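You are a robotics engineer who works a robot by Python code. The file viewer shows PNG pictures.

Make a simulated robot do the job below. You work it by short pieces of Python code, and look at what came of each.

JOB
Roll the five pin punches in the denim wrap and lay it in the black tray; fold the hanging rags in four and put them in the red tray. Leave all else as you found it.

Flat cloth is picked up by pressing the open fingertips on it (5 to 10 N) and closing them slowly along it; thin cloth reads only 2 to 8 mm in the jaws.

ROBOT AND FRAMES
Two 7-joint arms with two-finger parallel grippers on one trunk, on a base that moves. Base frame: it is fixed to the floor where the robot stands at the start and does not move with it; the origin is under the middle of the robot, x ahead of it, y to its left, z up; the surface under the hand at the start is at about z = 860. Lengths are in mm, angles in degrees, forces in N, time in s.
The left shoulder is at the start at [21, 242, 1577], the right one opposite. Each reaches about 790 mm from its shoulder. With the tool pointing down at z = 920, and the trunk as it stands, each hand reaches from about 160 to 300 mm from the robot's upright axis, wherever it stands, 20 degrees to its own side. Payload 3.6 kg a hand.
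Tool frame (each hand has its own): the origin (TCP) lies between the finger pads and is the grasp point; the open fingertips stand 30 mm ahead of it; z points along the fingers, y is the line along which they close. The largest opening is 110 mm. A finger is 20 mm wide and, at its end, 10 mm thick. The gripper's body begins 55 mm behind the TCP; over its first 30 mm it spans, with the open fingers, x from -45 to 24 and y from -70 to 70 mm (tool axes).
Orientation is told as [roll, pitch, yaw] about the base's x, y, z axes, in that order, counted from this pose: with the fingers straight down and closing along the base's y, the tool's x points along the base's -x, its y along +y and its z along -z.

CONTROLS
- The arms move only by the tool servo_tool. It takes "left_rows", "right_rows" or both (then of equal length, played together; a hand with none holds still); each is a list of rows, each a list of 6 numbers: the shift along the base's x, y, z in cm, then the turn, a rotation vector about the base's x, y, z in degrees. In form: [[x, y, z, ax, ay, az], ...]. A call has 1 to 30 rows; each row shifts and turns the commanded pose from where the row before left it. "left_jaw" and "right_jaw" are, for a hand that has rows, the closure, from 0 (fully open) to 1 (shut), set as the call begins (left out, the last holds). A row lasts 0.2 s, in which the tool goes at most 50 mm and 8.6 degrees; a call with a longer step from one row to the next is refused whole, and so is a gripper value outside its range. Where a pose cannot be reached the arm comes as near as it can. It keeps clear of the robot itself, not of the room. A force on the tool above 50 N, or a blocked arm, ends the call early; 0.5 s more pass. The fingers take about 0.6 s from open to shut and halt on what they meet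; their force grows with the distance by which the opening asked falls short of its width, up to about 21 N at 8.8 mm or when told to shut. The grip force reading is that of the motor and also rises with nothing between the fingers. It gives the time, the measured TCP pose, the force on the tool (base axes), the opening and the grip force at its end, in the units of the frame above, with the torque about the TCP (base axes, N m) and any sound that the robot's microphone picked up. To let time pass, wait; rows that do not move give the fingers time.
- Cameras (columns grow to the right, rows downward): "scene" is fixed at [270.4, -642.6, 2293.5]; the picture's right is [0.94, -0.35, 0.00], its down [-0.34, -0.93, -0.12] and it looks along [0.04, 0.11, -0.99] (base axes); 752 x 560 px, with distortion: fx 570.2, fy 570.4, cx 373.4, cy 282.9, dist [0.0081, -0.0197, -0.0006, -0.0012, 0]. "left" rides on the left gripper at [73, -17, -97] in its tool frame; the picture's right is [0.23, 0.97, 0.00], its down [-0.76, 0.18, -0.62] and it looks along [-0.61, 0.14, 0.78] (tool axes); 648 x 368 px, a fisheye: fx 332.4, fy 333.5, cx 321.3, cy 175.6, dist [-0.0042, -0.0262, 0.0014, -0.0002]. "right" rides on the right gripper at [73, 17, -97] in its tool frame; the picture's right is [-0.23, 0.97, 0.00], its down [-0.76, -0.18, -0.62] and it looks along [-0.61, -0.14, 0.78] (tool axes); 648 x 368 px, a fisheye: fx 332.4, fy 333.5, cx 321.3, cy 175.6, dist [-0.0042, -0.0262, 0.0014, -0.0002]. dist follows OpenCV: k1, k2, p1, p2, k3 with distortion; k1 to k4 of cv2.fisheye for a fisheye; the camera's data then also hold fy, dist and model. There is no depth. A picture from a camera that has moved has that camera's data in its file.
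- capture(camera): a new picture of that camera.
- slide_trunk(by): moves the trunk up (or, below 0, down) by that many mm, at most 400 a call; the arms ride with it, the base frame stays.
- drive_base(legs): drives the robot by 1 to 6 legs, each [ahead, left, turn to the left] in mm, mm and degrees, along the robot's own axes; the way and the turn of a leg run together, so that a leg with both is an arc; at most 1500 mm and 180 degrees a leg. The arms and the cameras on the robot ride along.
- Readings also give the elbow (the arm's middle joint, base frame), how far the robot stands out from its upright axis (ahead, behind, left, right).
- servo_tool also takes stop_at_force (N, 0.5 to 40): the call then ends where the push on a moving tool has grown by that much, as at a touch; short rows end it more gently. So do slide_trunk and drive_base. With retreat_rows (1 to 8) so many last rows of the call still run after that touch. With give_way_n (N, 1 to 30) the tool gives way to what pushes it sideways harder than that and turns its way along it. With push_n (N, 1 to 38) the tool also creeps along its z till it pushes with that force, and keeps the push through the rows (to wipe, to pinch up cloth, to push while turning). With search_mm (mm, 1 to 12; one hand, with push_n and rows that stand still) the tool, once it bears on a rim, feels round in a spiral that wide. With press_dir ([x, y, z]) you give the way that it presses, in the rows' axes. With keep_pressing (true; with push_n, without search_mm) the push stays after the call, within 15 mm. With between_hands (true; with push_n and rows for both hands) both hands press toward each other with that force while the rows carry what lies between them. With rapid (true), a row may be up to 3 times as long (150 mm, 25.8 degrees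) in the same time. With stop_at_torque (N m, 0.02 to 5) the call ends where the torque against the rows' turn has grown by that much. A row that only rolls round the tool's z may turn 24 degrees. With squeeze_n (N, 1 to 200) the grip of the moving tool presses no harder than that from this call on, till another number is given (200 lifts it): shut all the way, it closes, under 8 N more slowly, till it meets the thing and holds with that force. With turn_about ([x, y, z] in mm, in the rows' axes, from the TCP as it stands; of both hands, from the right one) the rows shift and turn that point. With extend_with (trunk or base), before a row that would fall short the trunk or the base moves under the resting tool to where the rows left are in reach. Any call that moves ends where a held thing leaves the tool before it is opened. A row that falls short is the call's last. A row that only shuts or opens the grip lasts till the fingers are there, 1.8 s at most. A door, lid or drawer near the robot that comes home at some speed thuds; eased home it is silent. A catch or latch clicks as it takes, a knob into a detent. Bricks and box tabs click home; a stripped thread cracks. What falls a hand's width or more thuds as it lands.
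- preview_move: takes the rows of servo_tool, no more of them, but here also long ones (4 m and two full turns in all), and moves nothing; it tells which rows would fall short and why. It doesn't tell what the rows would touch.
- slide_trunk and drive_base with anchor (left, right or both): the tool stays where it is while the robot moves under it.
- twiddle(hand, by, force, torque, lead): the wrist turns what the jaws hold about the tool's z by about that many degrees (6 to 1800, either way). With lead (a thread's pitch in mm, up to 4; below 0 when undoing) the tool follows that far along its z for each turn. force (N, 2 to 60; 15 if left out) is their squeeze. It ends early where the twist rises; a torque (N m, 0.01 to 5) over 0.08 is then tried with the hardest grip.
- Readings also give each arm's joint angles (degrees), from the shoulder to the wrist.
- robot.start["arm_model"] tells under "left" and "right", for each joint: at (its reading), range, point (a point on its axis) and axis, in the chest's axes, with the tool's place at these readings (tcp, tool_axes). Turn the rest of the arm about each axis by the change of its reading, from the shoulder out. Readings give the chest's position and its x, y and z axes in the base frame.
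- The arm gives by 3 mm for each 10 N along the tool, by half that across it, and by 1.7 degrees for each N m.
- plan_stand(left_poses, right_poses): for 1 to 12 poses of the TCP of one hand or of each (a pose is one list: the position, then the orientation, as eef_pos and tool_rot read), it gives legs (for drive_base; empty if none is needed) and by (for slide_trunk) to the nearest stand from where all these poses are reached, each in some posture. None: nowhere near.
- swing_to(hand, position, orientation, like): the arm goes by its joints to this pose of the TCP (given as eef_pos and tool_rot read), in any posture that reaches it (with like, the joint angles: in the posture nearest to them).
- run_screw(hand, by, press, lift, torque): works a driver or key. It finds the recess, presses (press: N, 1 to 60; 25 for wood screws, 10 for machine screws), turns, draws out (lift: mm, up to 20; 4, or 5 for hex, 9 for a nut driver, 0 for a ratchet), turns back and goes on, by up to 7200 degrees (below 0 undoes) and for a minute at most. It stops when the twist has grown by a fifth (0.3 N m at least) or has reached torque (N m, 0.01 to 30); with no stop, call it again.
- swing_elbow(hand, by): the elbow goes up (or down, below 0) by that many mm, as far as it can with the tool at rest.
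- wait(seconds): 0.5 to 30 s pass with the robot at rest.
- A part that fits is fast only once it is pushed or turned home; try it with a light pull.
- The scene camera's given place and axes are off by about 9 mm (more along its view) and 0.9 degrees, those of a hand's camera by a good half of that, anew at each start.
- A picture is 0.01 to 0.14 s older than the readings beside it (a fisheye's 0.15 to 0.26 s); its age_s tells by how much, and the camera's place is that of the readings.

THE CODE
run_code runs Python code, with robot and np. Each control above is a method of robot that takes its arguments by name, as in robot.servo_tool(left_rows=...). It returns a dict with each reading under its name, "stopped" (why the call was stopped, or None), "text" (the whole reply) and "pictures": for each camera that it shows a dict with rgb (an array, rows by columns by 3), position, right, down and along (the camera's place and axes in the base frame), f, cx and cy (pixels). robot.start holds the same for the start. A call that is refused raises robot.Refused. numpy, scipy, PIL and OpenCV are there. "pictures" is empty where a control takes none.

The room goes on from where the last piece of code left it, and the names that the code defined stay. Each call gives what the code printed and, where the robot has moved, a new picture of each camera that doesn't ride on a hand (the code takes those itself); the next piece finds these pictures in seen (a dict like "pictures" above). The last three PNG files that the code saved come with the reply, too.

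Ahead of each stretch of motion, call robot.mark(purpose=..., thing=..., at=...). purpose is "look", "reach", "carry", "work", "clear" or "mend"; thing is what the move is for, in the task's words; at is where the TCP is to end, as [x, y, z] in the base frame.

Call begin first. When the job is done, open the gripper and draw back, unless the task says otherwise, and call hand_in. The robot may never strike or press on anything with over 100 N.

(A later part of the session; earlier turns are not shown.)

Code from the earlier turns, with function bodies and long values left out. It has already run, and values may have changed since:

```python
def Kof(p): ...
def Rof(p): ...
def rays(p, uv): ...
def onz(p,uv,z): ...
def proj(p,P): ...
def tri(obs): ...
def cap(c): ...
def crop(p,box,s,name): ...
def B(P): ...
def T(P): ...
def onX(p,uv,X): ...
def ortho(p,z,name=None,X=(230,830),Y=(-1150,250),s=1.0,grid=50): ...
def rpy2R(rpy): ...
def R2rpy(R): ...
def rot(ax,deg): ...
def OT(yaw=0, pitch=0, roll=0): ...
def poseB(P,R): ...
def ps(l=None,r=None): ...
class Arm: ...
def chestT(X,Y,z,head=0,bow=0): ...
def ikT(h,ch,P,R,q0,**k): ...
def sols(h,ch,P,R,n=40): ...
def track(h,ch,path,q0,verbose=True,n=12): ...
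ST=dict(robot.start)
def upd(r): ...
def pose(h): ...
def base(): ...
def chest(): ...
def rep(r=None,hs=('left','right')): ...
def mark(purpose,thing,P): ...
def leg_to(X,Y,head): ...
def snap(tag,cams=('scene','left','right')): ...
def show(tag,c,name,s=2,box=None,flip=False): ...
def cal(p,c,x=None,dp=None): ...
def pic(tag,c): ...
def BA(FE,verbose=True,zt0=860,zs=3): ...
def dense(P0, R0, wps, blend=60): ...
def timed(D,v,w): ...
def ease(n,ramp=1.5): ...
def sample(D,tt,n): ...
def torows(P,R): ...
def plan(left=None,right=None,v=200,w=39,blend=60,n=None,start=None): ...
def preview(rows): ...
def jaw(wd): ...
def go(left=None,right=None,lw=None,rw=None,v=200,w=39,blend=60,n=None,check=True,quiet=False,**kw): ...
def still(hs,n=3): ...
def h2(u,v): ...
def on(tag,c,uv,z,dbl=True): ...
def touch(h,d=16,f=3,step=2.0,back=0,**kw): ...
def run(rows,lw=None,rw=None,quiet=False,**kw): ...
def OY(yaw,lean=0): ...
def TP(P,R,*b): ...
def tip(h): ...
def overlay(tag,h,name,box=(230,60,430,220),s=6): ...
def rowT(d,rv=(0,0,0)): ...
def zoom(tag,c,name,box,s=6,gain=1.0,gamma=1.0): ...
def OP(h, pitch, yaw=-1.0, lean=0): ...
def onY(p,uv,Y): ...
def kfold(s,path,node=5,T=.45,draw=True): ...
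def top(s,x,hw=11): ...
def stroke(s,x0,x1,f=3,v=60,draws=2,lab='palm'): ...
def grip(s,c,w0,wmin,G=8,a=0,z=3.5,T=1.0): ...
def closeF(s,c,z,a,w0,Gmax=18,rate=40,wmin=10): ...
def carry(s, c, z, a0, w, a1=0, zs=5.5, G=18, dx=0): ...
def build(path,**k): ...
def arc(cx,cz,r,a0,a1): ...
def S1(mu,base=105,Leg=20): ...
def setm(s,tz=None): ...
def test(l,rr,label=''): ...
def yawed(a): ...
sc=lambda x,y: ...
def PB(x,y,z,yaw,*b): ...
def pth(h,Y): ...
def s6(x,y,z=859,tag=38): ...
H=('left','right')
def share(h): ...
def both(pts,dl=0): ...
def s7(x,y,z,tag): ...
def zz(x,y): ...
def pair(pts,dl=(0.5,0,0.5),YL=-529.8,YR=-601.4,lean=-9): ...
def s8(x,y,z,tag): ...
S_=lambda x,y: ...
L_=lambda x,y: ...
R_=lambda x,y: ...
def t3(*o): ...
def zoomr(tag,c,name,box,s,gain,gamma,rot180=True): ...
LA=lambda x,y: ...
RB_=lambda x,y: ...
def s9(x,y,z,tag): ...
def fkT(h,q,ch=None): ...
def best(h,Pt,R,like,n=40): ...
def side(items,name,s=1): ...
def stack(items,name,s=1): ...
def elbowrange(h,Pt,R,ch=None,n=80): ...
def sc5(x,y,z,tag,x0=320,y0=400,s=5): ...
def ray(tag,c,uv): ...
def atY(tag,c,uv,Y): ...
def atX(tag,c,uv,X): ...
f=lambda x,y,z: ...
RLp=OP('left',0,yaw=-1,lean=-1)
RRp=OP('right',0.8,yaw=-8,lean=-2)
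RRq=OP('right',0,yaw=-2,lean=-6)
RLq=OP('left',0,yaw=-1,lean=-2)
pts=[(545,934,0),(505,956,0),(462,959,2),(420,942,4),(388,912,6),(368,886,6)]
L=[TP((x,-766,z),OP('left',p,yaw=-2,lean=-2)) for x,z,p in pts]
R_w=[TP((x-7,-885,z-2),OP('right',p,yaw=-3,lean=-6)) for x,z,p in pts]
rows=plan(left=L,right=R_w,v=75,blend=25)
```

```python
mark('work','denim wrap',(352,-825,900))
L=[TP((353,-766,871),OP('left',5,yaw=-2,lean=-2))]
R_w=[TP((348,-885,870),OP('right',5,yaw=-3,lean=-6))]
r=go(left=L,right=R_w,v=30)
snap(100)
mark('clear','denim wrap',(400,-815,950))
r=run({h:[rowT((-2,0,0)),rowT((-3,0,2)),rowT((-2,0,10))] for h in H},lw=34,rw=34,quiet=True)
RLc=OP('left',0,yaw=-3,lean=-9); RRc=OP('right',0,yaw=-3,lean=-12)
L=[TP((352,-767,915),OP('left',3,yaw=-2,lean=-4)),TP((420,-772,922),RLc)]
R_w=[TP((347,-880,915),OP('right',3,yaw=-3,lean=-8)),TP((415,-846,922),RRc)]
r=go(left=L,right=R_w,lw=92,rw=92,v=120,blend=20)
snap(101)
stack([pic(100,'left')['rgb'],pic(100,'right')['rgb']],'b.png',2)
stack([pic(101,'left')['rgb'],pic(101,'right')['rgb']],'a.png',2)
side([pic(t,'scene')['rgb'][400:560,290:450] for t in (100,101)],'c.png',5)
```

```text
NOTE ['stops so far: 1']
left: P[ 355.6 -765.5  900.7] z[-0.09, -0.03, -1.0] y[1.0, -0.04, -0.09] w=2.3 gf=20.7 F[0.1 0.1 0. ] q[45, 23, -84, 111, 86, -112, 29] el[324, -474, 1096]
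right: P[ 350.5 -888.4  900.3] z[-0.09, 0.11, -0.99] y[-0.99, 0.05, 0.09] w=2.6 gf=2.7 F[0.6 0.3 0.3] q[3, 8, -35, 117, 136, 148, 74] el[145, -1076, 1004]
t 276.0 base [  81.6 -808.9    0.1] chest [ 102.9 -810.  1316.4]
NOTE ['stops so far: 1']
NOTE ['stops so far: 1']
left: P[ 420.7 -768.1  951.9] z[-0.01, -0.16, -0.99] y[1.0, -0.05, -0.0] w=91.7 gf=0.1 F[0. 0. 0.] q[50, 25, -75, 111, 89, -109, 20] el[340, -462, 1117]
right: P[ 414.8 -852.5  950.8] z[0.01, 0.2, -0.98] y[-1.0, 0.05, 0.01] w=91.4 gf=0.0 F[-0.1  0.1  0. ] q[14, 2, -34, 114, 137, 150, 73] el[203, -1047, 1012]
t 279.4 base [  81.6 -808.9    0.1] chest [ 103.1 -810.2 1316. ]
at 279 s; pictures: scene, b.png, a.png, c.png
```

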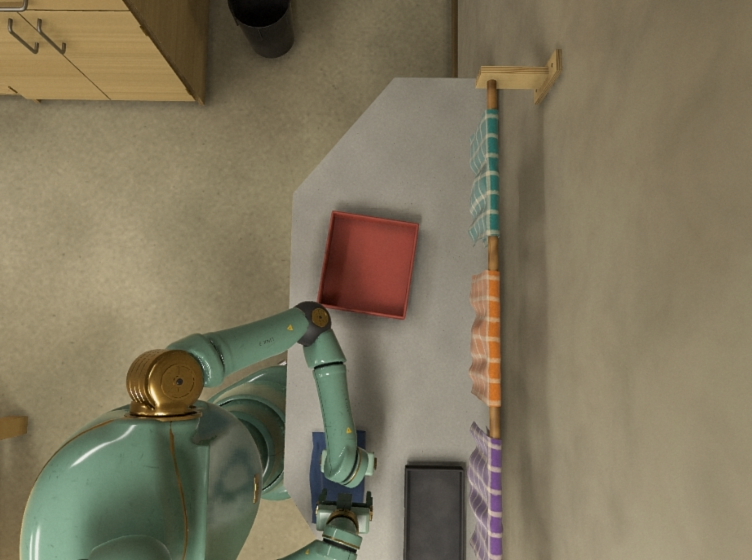

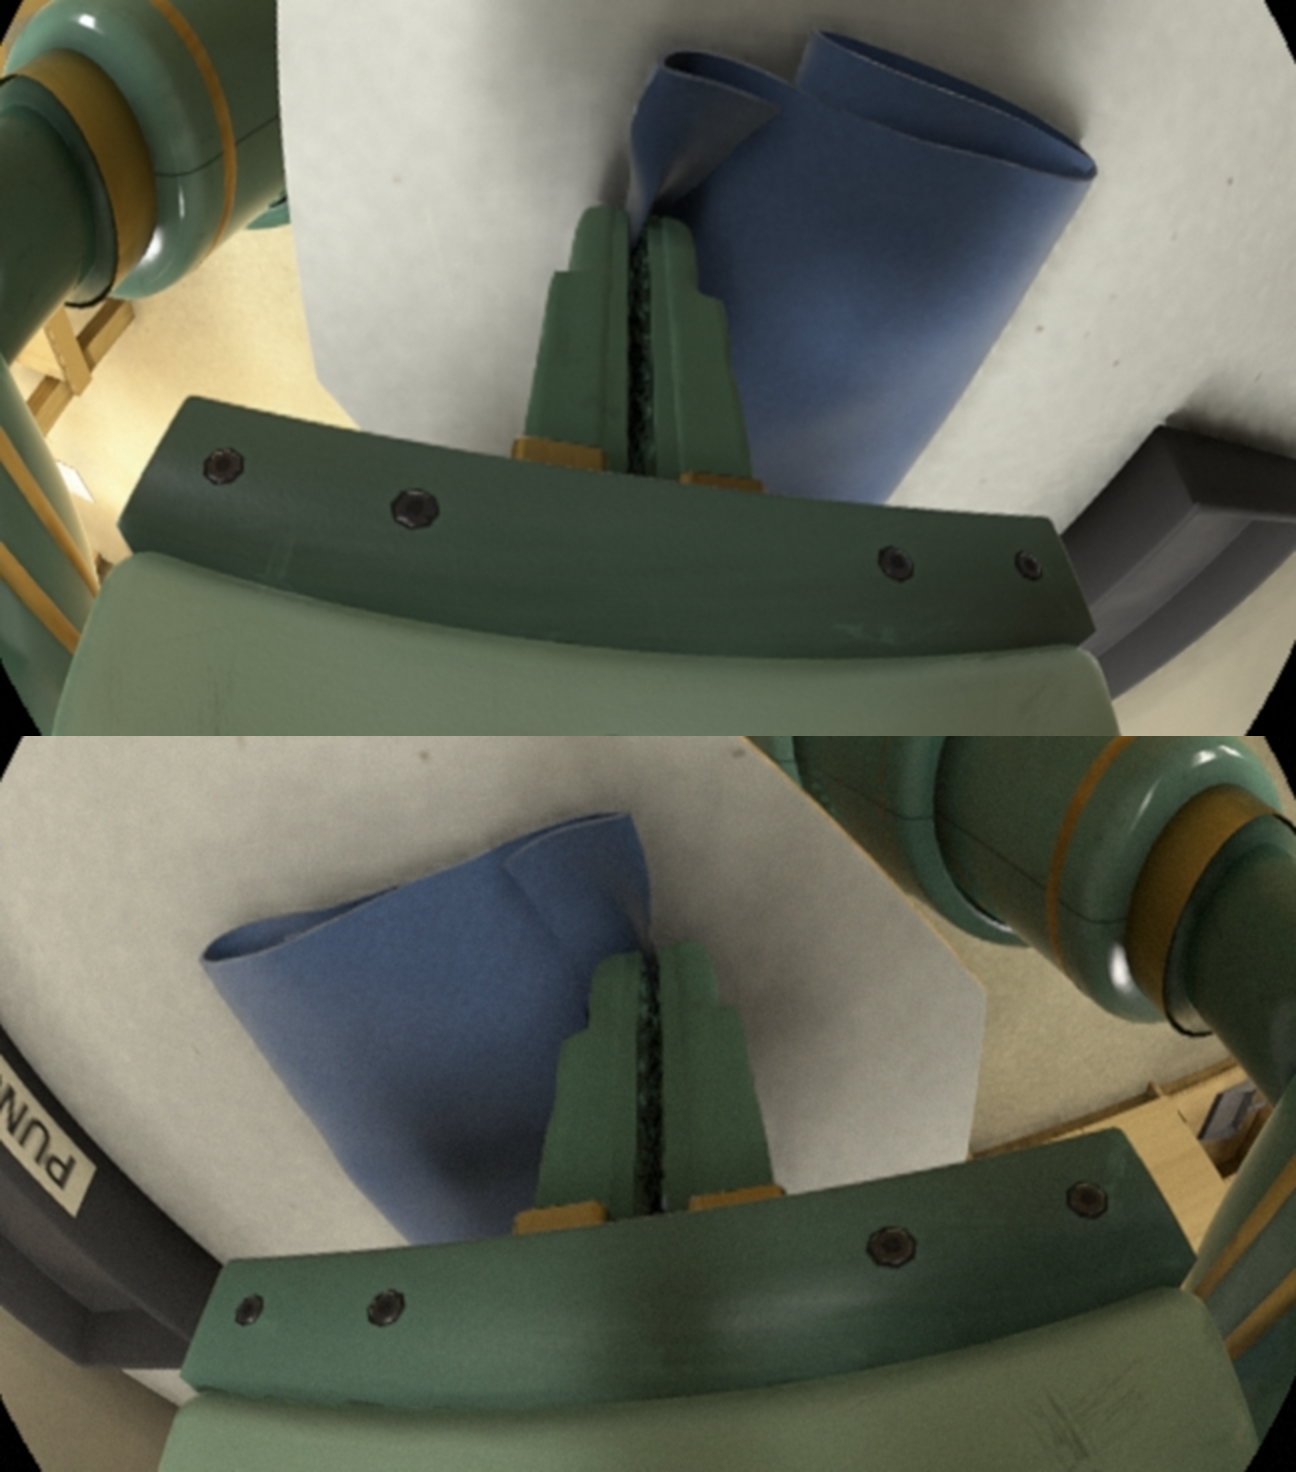

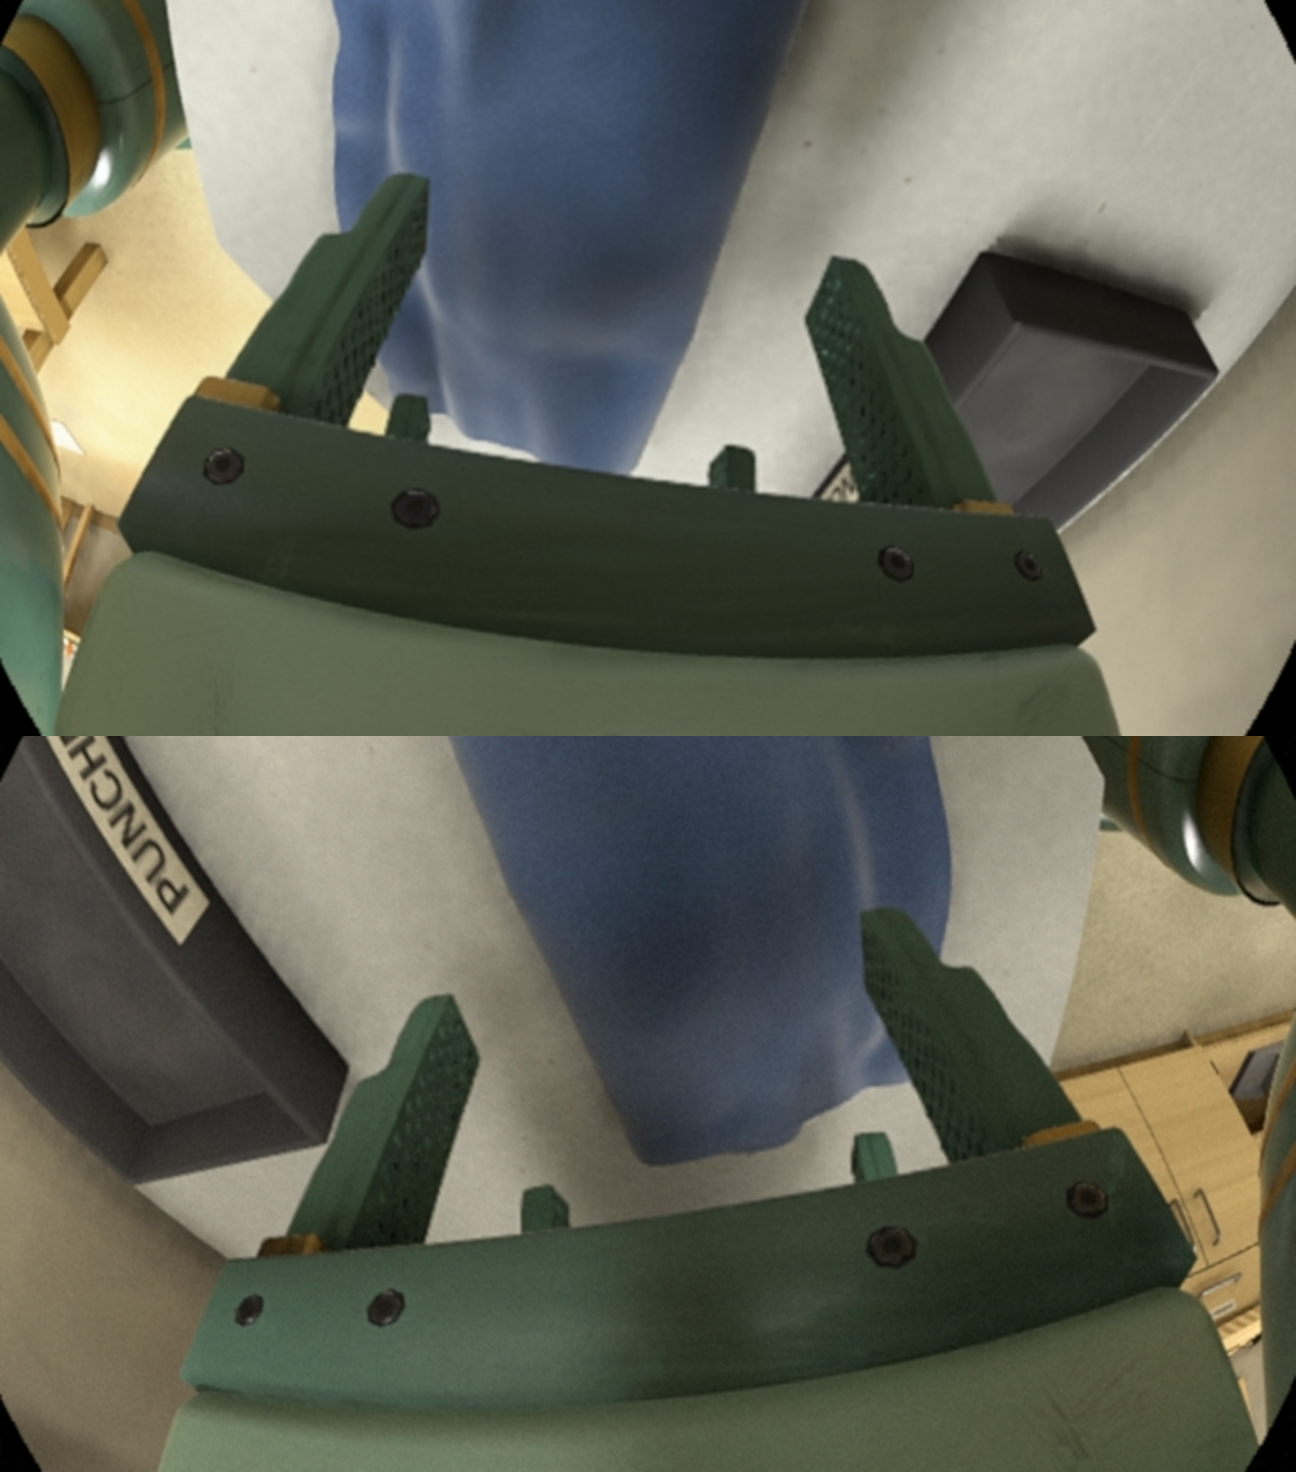

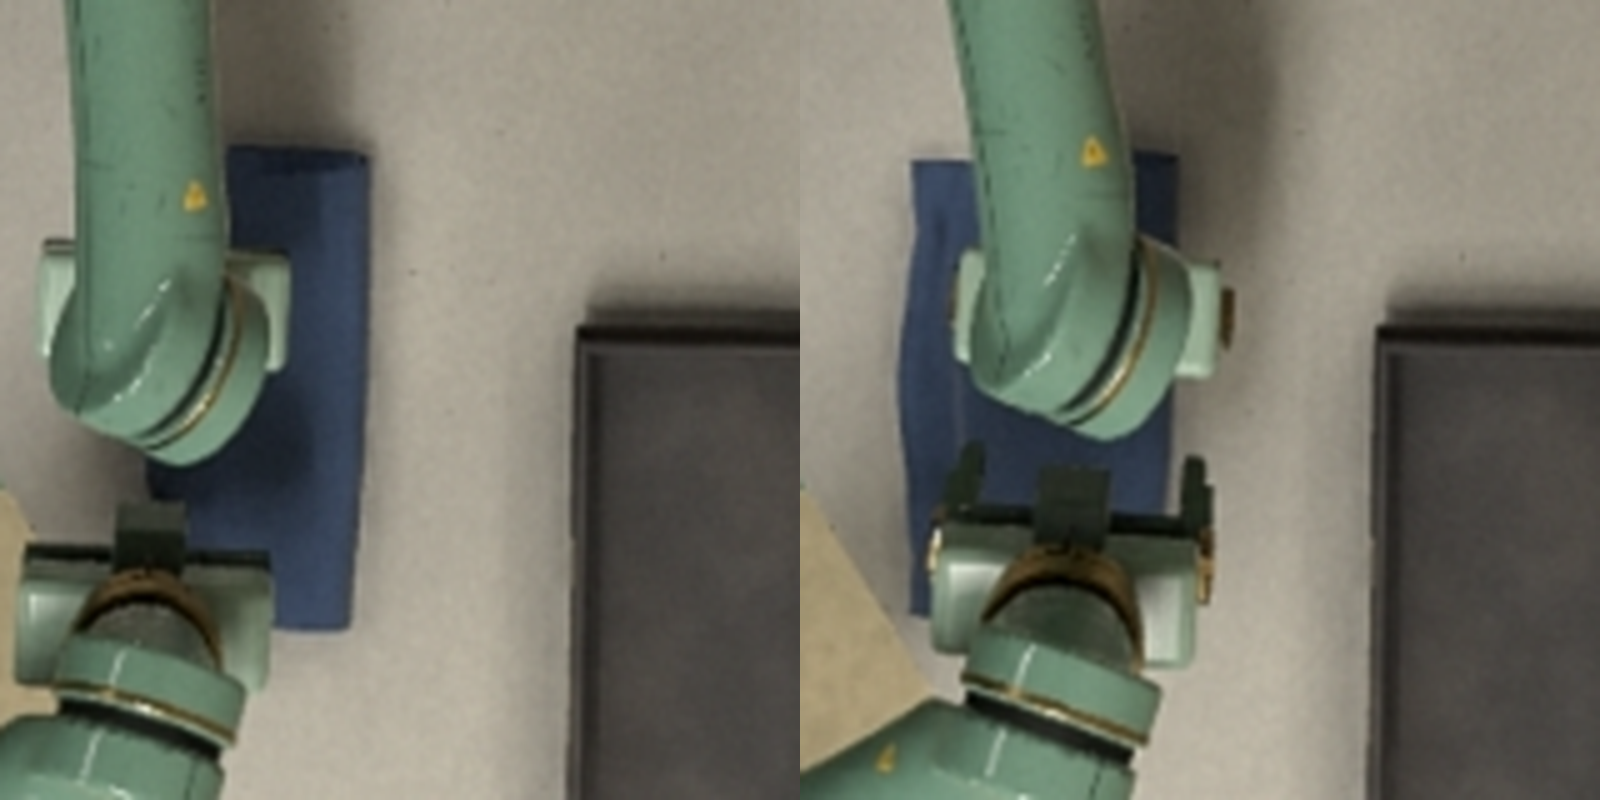

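```python
print('yellow 98',on(98,'left',[(277,125),(290,368)],867),on(98,'right',[(992,203),(1005,25)],867))
print('front',on(101,'left',[(805,10),(745,190),(695,330),(632,468)],868),on(101,'right',[(452,5),(520,165),(590,310),(645,422)],868))
print('rear(100)',on(100,'left',[(815,35),(798,78)],868), 'tail',on(101,'left',[(335,20),(337,200)],860),on(101,'right',[(932,5),(950,130)],860))
f=lambda x,y,z: sc5(x,y,z,101,290,400,5)
for p,z in [((112,160),860),((97,390),860),((112,612),860),((378,157),868),((365,500),868),((578,345),892),((572,790),892)]:
    print(p,f(*p,z))
print(chest()[0])
for pit in (-5,-10,-15):
  for X,Yl,Yr,z in [(640,-885,-957,900),(612,-885,-957,866),(640,-900,-972,900)]:
    sl=elbowrange('left',(X,Yl,z),OP('left',pit,yaw=-1,lean=-9),n=20); sr=elbowrange('right',(X,Yr,z),OP('right',pit,yaw=-1,lean=-12),n=30)
    print(pit,X,Yl,None if sl is None else sl[0],None if sr is None else sr[0])
```

```text
yellow 98 [[ 464.8 -767.2  867. ]
 [ 457.8 -865.8  867. ]] [[ 460.3 -854.3  867. ]
 [ 457.3 -911.   867. ]]
front [[ 458.5 -730.   868. ]
 [ 457.7 -791.1  868. ]
 [ 456.3 -855.4  868. ]
 [ 448.4 -955.2  868. ]] [[ 451.5 -900.5  868. ]
 [ 453.6 -847.4  868. ]
 [ 453.9 -782.8  868. ]
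 [ 454.2 -708.6  868. ]]
rear(100) [[ 381.3 -714.4  868. ]
 [ 380.5 -724.2  868. ]] tail [[ 325.7 -754.   860. ]
 [ 320.  -823.1  860. ]] [[ 326.3 -864.7  860. ]
 [ 321.2 -819.6  860. ]]
(112, 160) [ 323.8 -715.9  860. ]
(97, 390) [ 319.2 -825.5  860. ]
(112, 612) [ 329.2 -929.3  860. ]
(378, 157) [ 454.6 -711.6  868. ]
(365, 500) [ 450.7 -873.4  868. ]
(578, 345) [ 551.6 -794.5  892. ]
(572, 790) [ 550.3 -997.1  892. ]
[ 103.1 -810.2 1316. ]
-5 640 -885 None [ 42.2 -17.3  19.7  64.6 127.8 116.9  43.4]
-5 612 -885 [ 68.9 -15.1 -97.5  27.9 101.6 -69.5 -27.3] [ 34.2   1.8 -12.4  69.3 162.  112.1  66.1]
-5 640 -900 None [ 40.7   2.9 -11.7  65.1 162.  115.7  63.2]
-10 640 -885 [ 57.  -18.9 -40.4  32.7  48.7 -86.1 -29.9] [ 37.    1.9 -12.5  71.1 162.  111.5  66.5]
-10 612 -885 [ 66.1  -9.4 -90.9  40.9  85.5 -69.7 -17.8] [ 30.1   0.7 -10.2  75.1 160.4 108.5  66.1]
-10 640 -900 [ 63.7 -20.4 -58.2  23.4  64.2 -77.9 -29.8] [ 36.6   3.  -11.   71.6 162.  112.1  64.5]
-15 640 -885 [ 67.6  -8.3 -86.   43.7  79.4 -71.8 -16.1] [ 33.1   1.8 -11.7  76.6 162.  107.2  67.9]
-15 612 -885 [ 45.7 -13.6 -46.2  49.2  42.9 -85.1 -23.9] [ 26.4   1.1 -10.6  80.  161.8 103.4  68.3]
-15 640 -900 [ 66.9 -12.3 -83.4  38.2  77.6 -71.7 -18.2] [ 32.7   2.6  -9.9  77.1 162.  107.9  65.6]
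at 279 s; pictures: none, as the robot has not moved
```

```python
mark('reach','denim roll',(418,-816,892))
r=robot.drive_base(legs=[leg_to(81.6,-734,0)]); upd(r); rep(r)
RR00=OP('right',0.5,yaw=-2,lean=-1)
rows=plan(right=[TP((418,-812,905),RR00),TP((418,-816,884),RR00)],v=90,blend=15)
print(preview(rows))
r=run(rows,rw=90)
print(tip('left'),tip('right'))
snap(102)
stack([pic(102,'left')['rgb'],pic(102,'right')['rgb']],'a.png',2)
```

```text
left: P[ 420.4 -693.1  951.7] z[-0.01, -0.16, -0.99] y[1.0, -0.05, 0.0] w=91.7 gf=0.1 F[-0.1  0.5  0. ] q[50, 25, -75, 112, 89, -108, 20] el[340, -387, 1117]
right: P[ 415.  -777.4  950.6] z[0.01, 0.2, -0.98] y[-1.0, 0.05, 0.0] w=91.4 gf=0.0 F[-0.1  0.2 -0.2] q[14, 2, -33, 114, 137, 150, 73] el[203, -972, 1012]
t 280.8 base [  82.6 -733.1    0. ] chest [ 102.8 -734.6 1316.2]
every row is in reach
NOTE ['stops so far: 1']
right: P[ 418.3 -817.7  913.9] z[-0.01, 0.02, -1.0] y[-1.0, 0.04, 0.01] w=91.4 gf=0.1 F[ 0.   0.2 -0.1] q[14, 6, -36, 109, 133, 150, 72] el[206, -995, 1014]
t 282.2 base [  82.6 -733.1    0. ] chest [ 102.7 -735.3 1316.1]
[ 420.3 -698.6  922.4] [ 418.1 -817.1  883.9]
at 282 s; pictures: scene, a.png
```

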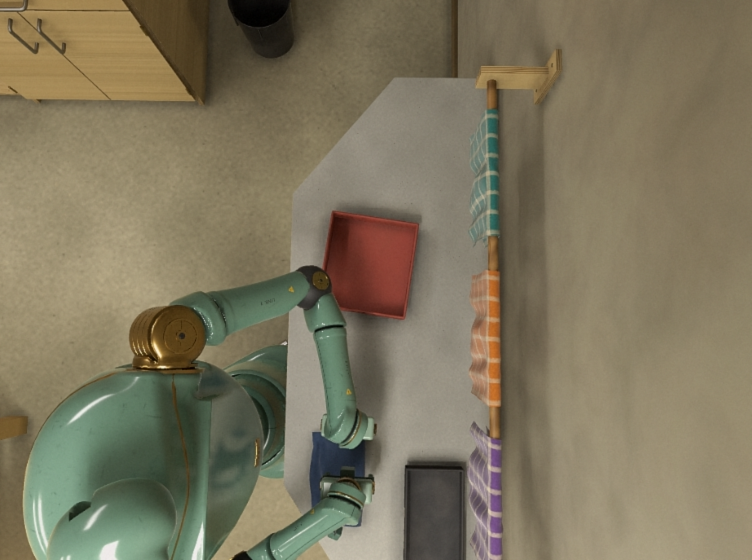

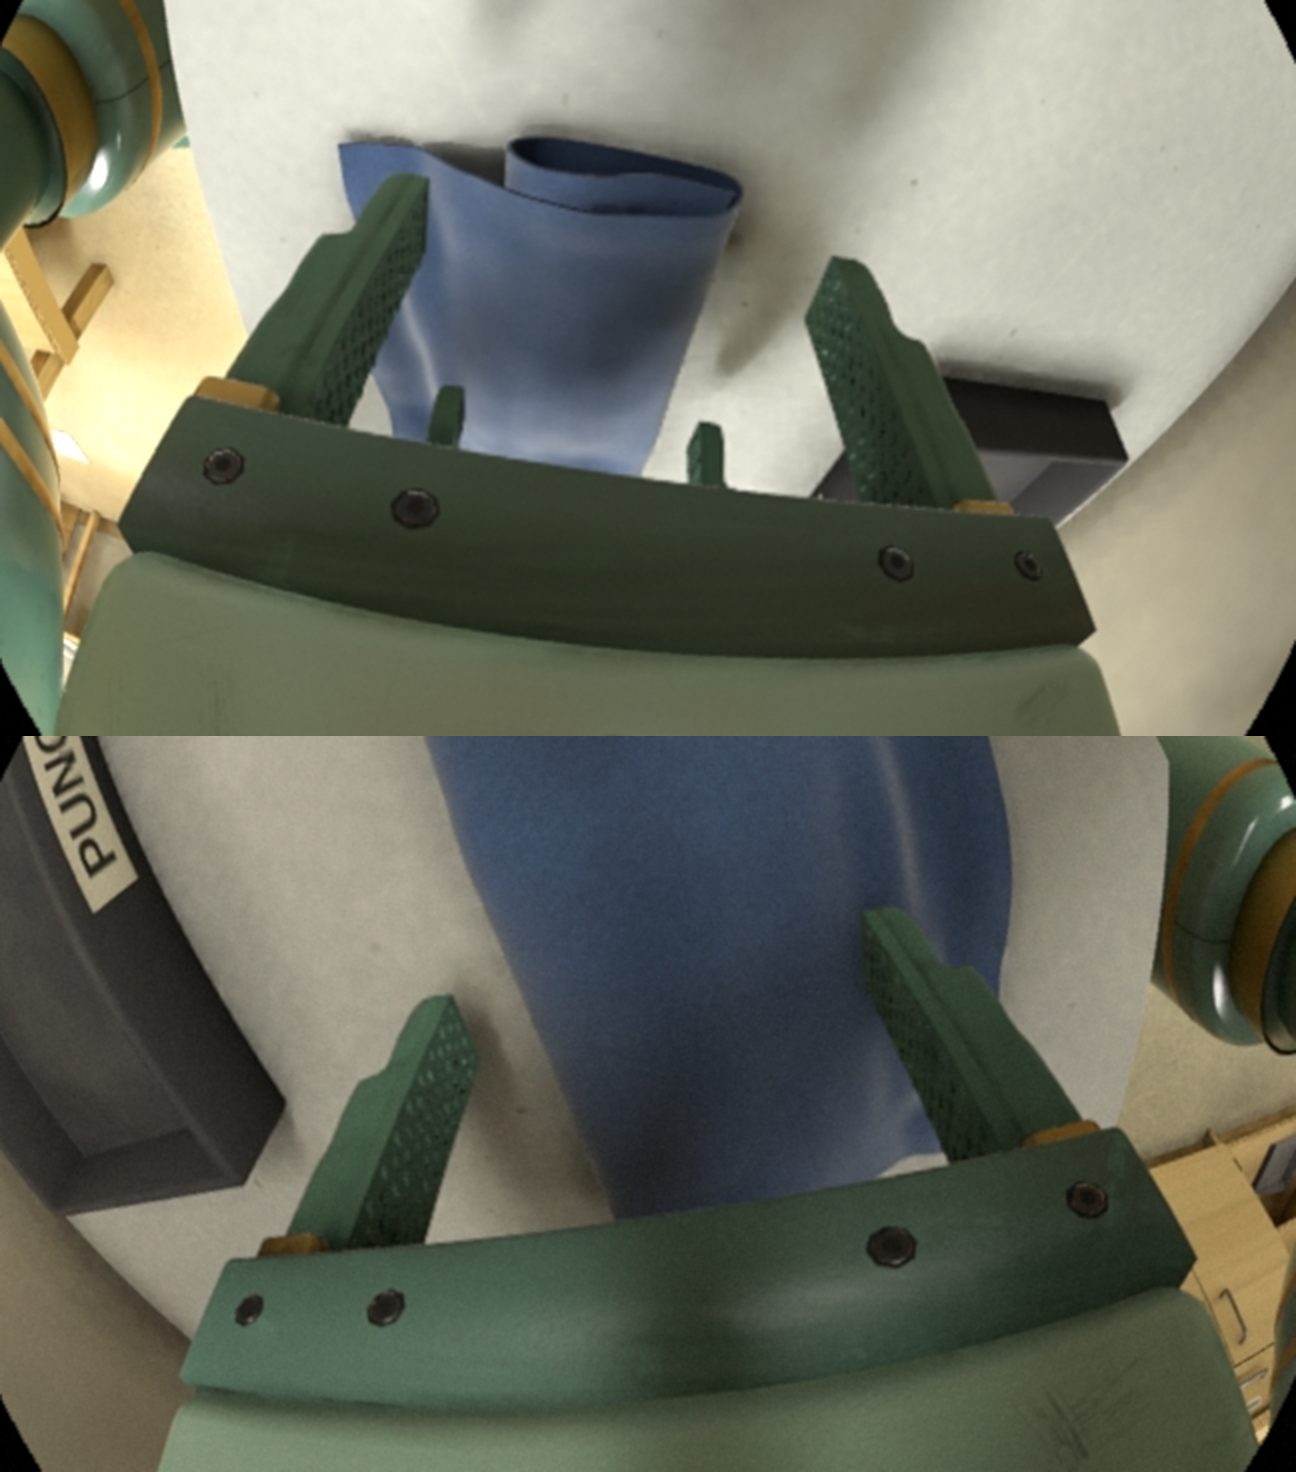

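```python
r=go(right=[TP((417,-817,861.7),RR00)],v=45)
snap(103,('left','right'))
mark('work','denim roll',(417,-817,892))
r=run({'right':[rowT((0,0,0))]*2},rw=72,quiet=True)
r=run({'right':[rowT((0,0,0))]*5},rw=0)
print(tip('right'),ST['right_torque'])
snap(104)
stack([pic(104,'left')['rgb'],pic(104,'right')['rgb']],'a.png',2)
```

```text
NOTE ['stops so far: 1']
right: P[ 416.9 -817.   891.5] z[-0.01, 0.02, -1.0] y[-1.0, 0.04, 0.01] w=91.4 gf=0.1 F[0.2 0.4 0.2] q[11, 4, -34, 106, 134, 142, 74] el[190, -984, 1009]
t 283.3 base [  82.6 -733.1    0. ] chest [ 102.8 -735.3 1315.8]
NOTE ['stops so far: 1']
NOTE ['stops so far: 1']
right: P[ 417.4 -817.   891.9] z[-0.01, 0.02, -1.0] y[-1.0, 0.04, 0.01] w=64.4 gf=20.3 F[-0.7  0.2  1.3] q[12, 4, -34, 106, 134, 142, 73] el[192, -985, 1009]
t 285.9 base [  82.6 -733.1    0. ] chest [ 102.6 -735.3 1315.9]
[ 417.1 -816.4  861.9] [-0.05, -0.01, 0.02]
at 286 s; pictures: scene, a.png
```

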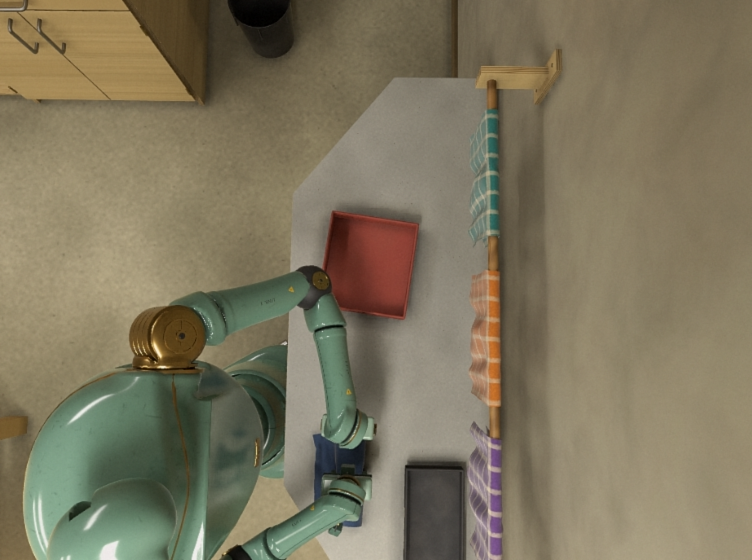

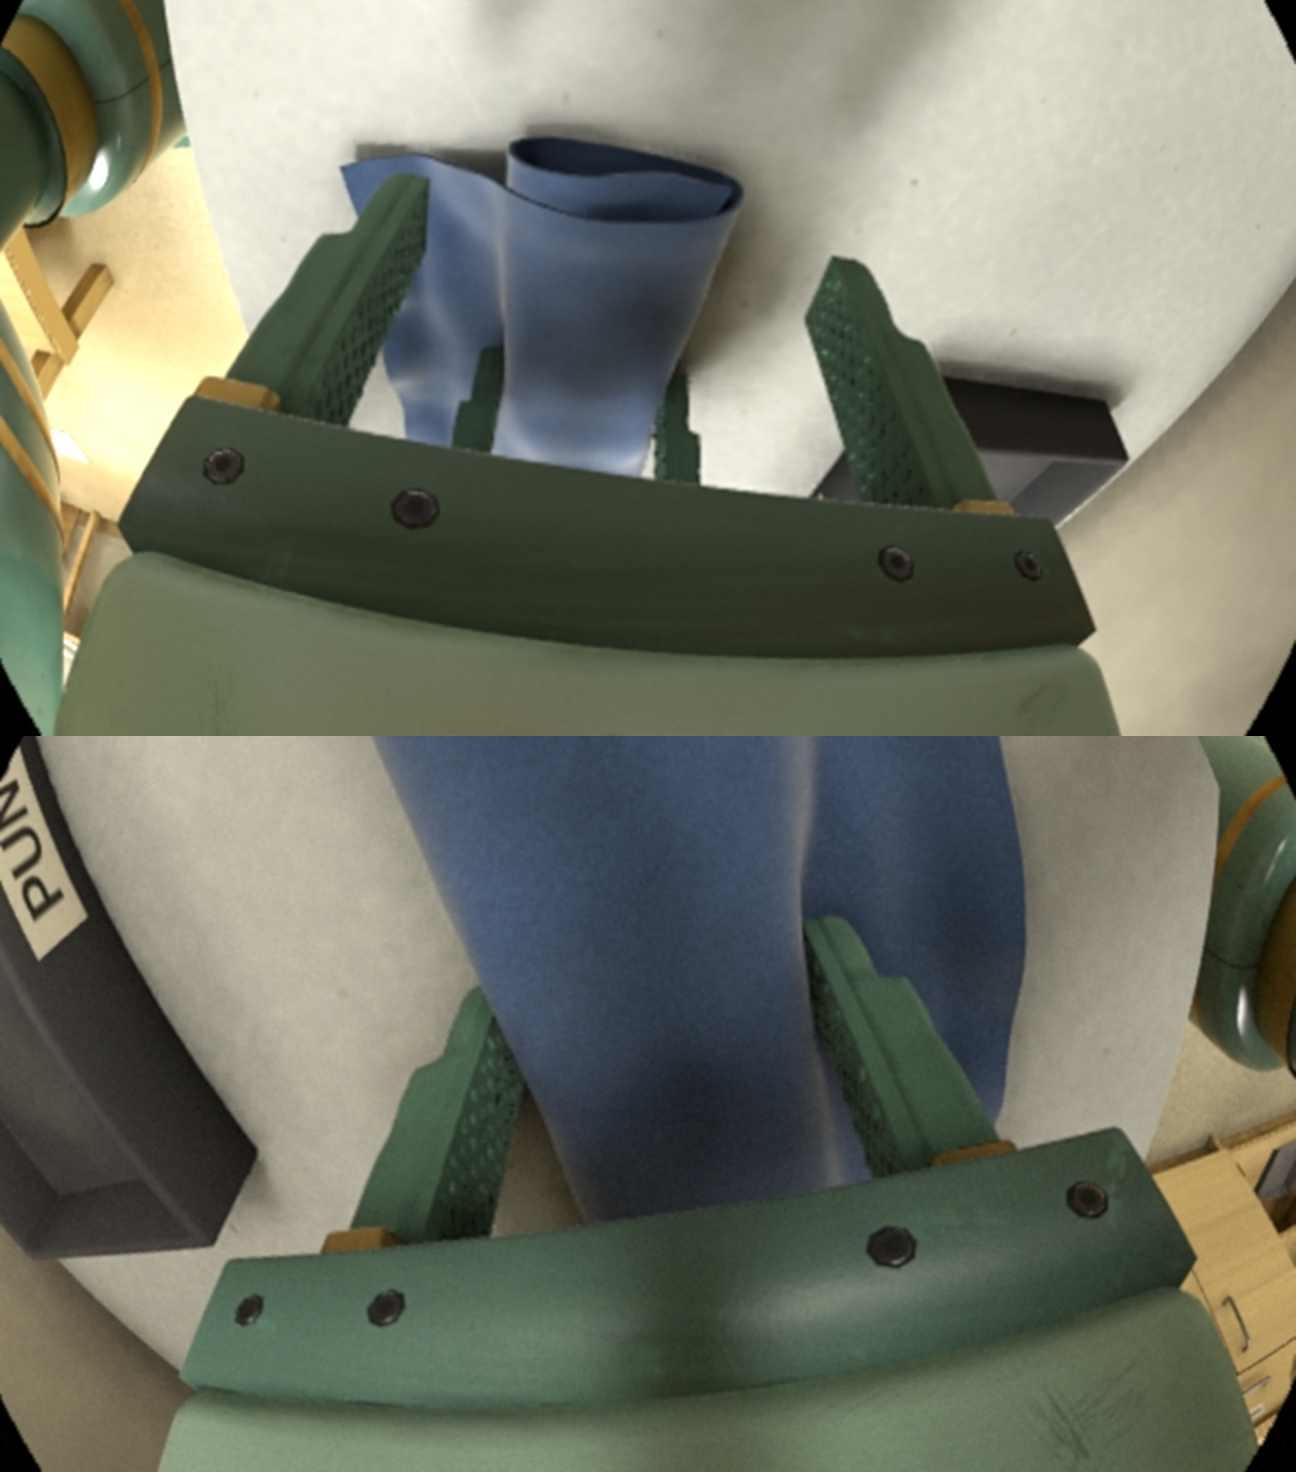

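```python
mark('carry','denim roll',(417,-817,899))
r=run({'right':[rowT((0,0,3)),rowT((0,0,3)),rowT((0,0,2.5)),rowT((0,0,0)),rowT((0,0,0))]})
print(tip('right'),ST['right_torque'],share('right'))
snap(105,('left','right'))
r=robot.wait(seconds=1.0); upd(r); rep(r,('right',)); print(tip('right'),share('right'))
snap(106,('left','right'))
stack([pic(106,'left')['rgb'],pic(106,'right')['rgb']],'a.png',2)
side([pic(t,'left')['rgb'][40:250,150:400] for t in (104,105,106)],'b.png',2.5)
```

```text
NOTE ['stops so far: 1']
right: P[ 417.4 -816.3  905.5] z[-0.01, 0.02, -1.0] y[-1.0, 0.03, 0.01] w=26.7 gf=10.2 F[ 1.   0.4 13.5] q[13, 6, -36, 108, 134, 147, 72] el[200, -991, 1012]
t 287.9 base [  82.6 -733.1    0. ] chest [ 102.3 -735.  1315.9]
[ 417.1 -815.7  875.5] [-0.04, 0.25, 0.02] ('F', array([ 1. ,  0.4, 13.5]), 'load centre dX,dY', np.float64(-18.3), np.float64(-10.9))
right: P[ 417.4 -816.3  905.3] z[-0.01, 0.02, -1.0] y[-1.0, 0.03, 0.01] w=24.1 gf=20.7 F[ 0.7  0.8 14.2] q[14, 6, -36, 108, 133, 147, 72] el[201, -991, 1012]
t 289.0 base [  82.6 -733.1    0. ] chest [ 102.1 -735.  1315.9]
[ 417.1 -815.8  875.3] ('F', array([ 0.7,  0.8, 14.2]), 'load centre dX,dY', np.float64(-11.2), np.float64(-5.3))
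at 289 s; pictures: scene, a.png, b.png
```

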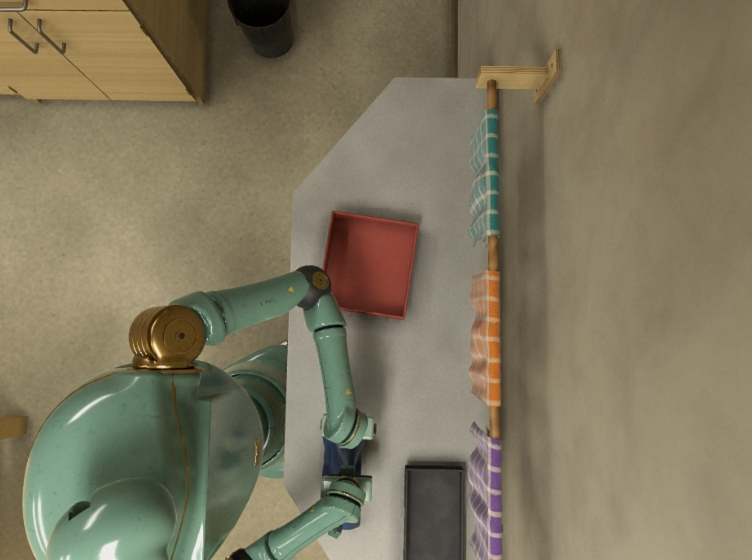

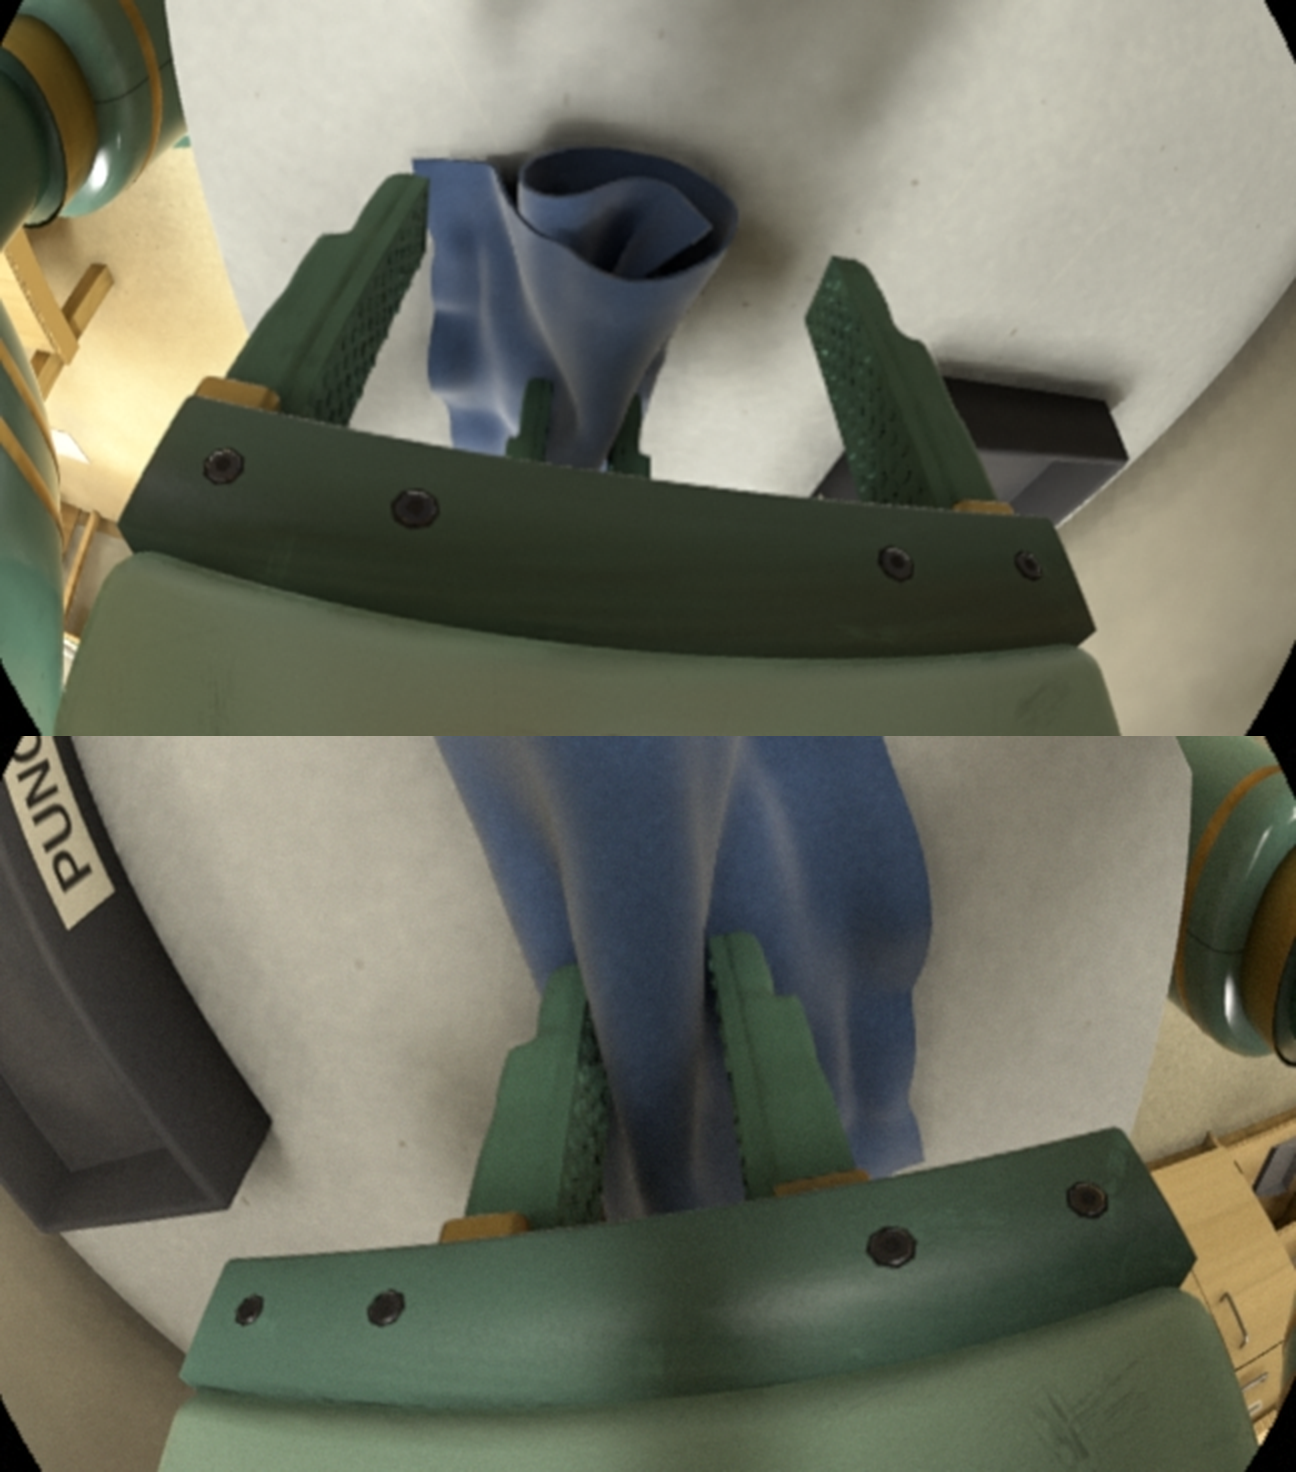

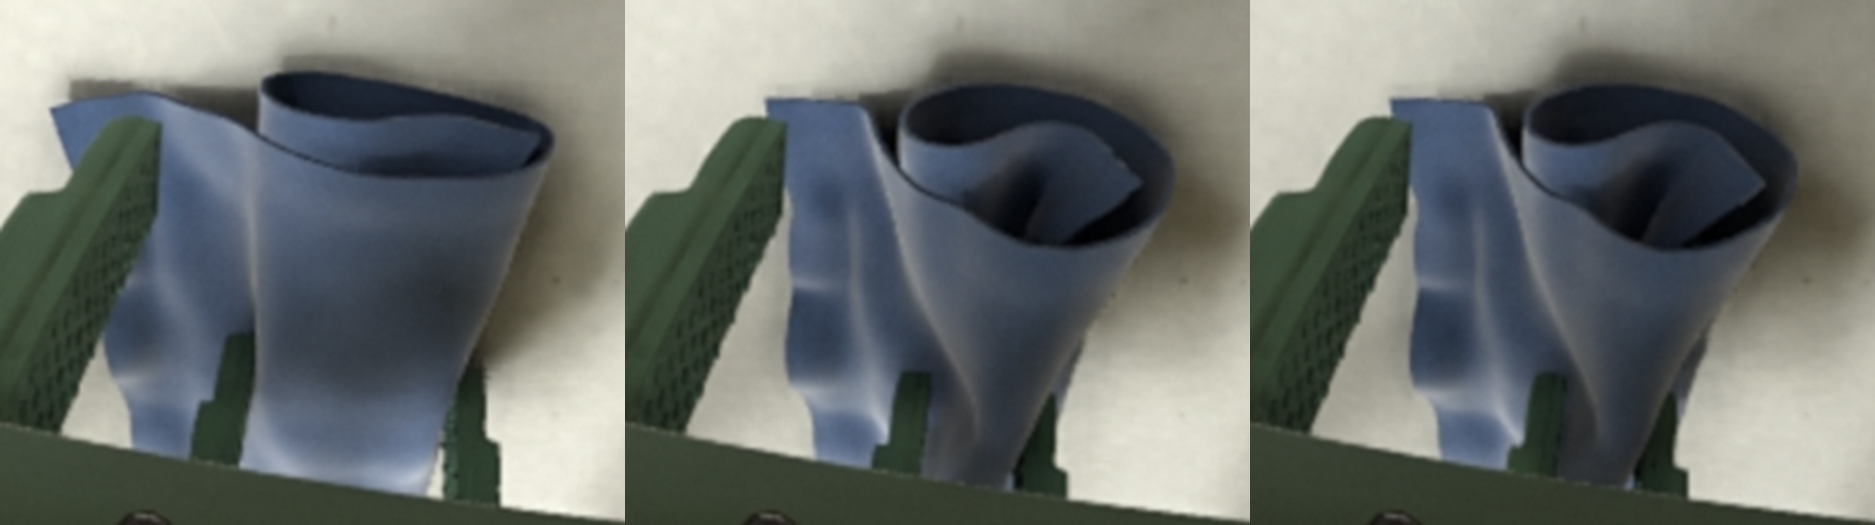

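```python
mark('carry','denim roll',(417,-816,915))
r=run({'right':[rowT((0,0,2.5))]*6+[rowT((0,0,0))]*3})
print(tip('right'),ST['right_torque'],share('right'))
snap(107,('left','right'))
stack([pic(107,'left')['rgb'],pic(107,'right')['rgb']],'a.png',2)
```

```text
NOTE ['stops so far: 1']
right: P[ 416.9 -817.6  913.6] z[-0.01, 0.02, -1.0] y[-1.0, 0.03, 0.01] w=16.8 gf=20.9 F[-0.2  0.2 -6.1] q[15, 7, -37, 109, 133, 150, 72] el[207, -997, 1014]
t 290.9 base [  82.6 -733.1    0. ] chest [ 103.2 -735.4 1315.8]
[ 416.6 -817.1  883.6] [-0.08, -0.02, 0.0] ('F', array([-0.2,  0.2, -6.1]), 'load centre dX,dY', np.float64(-8.5), np.float64(11.8))
at 291 s; pictures: scene, a.png
```

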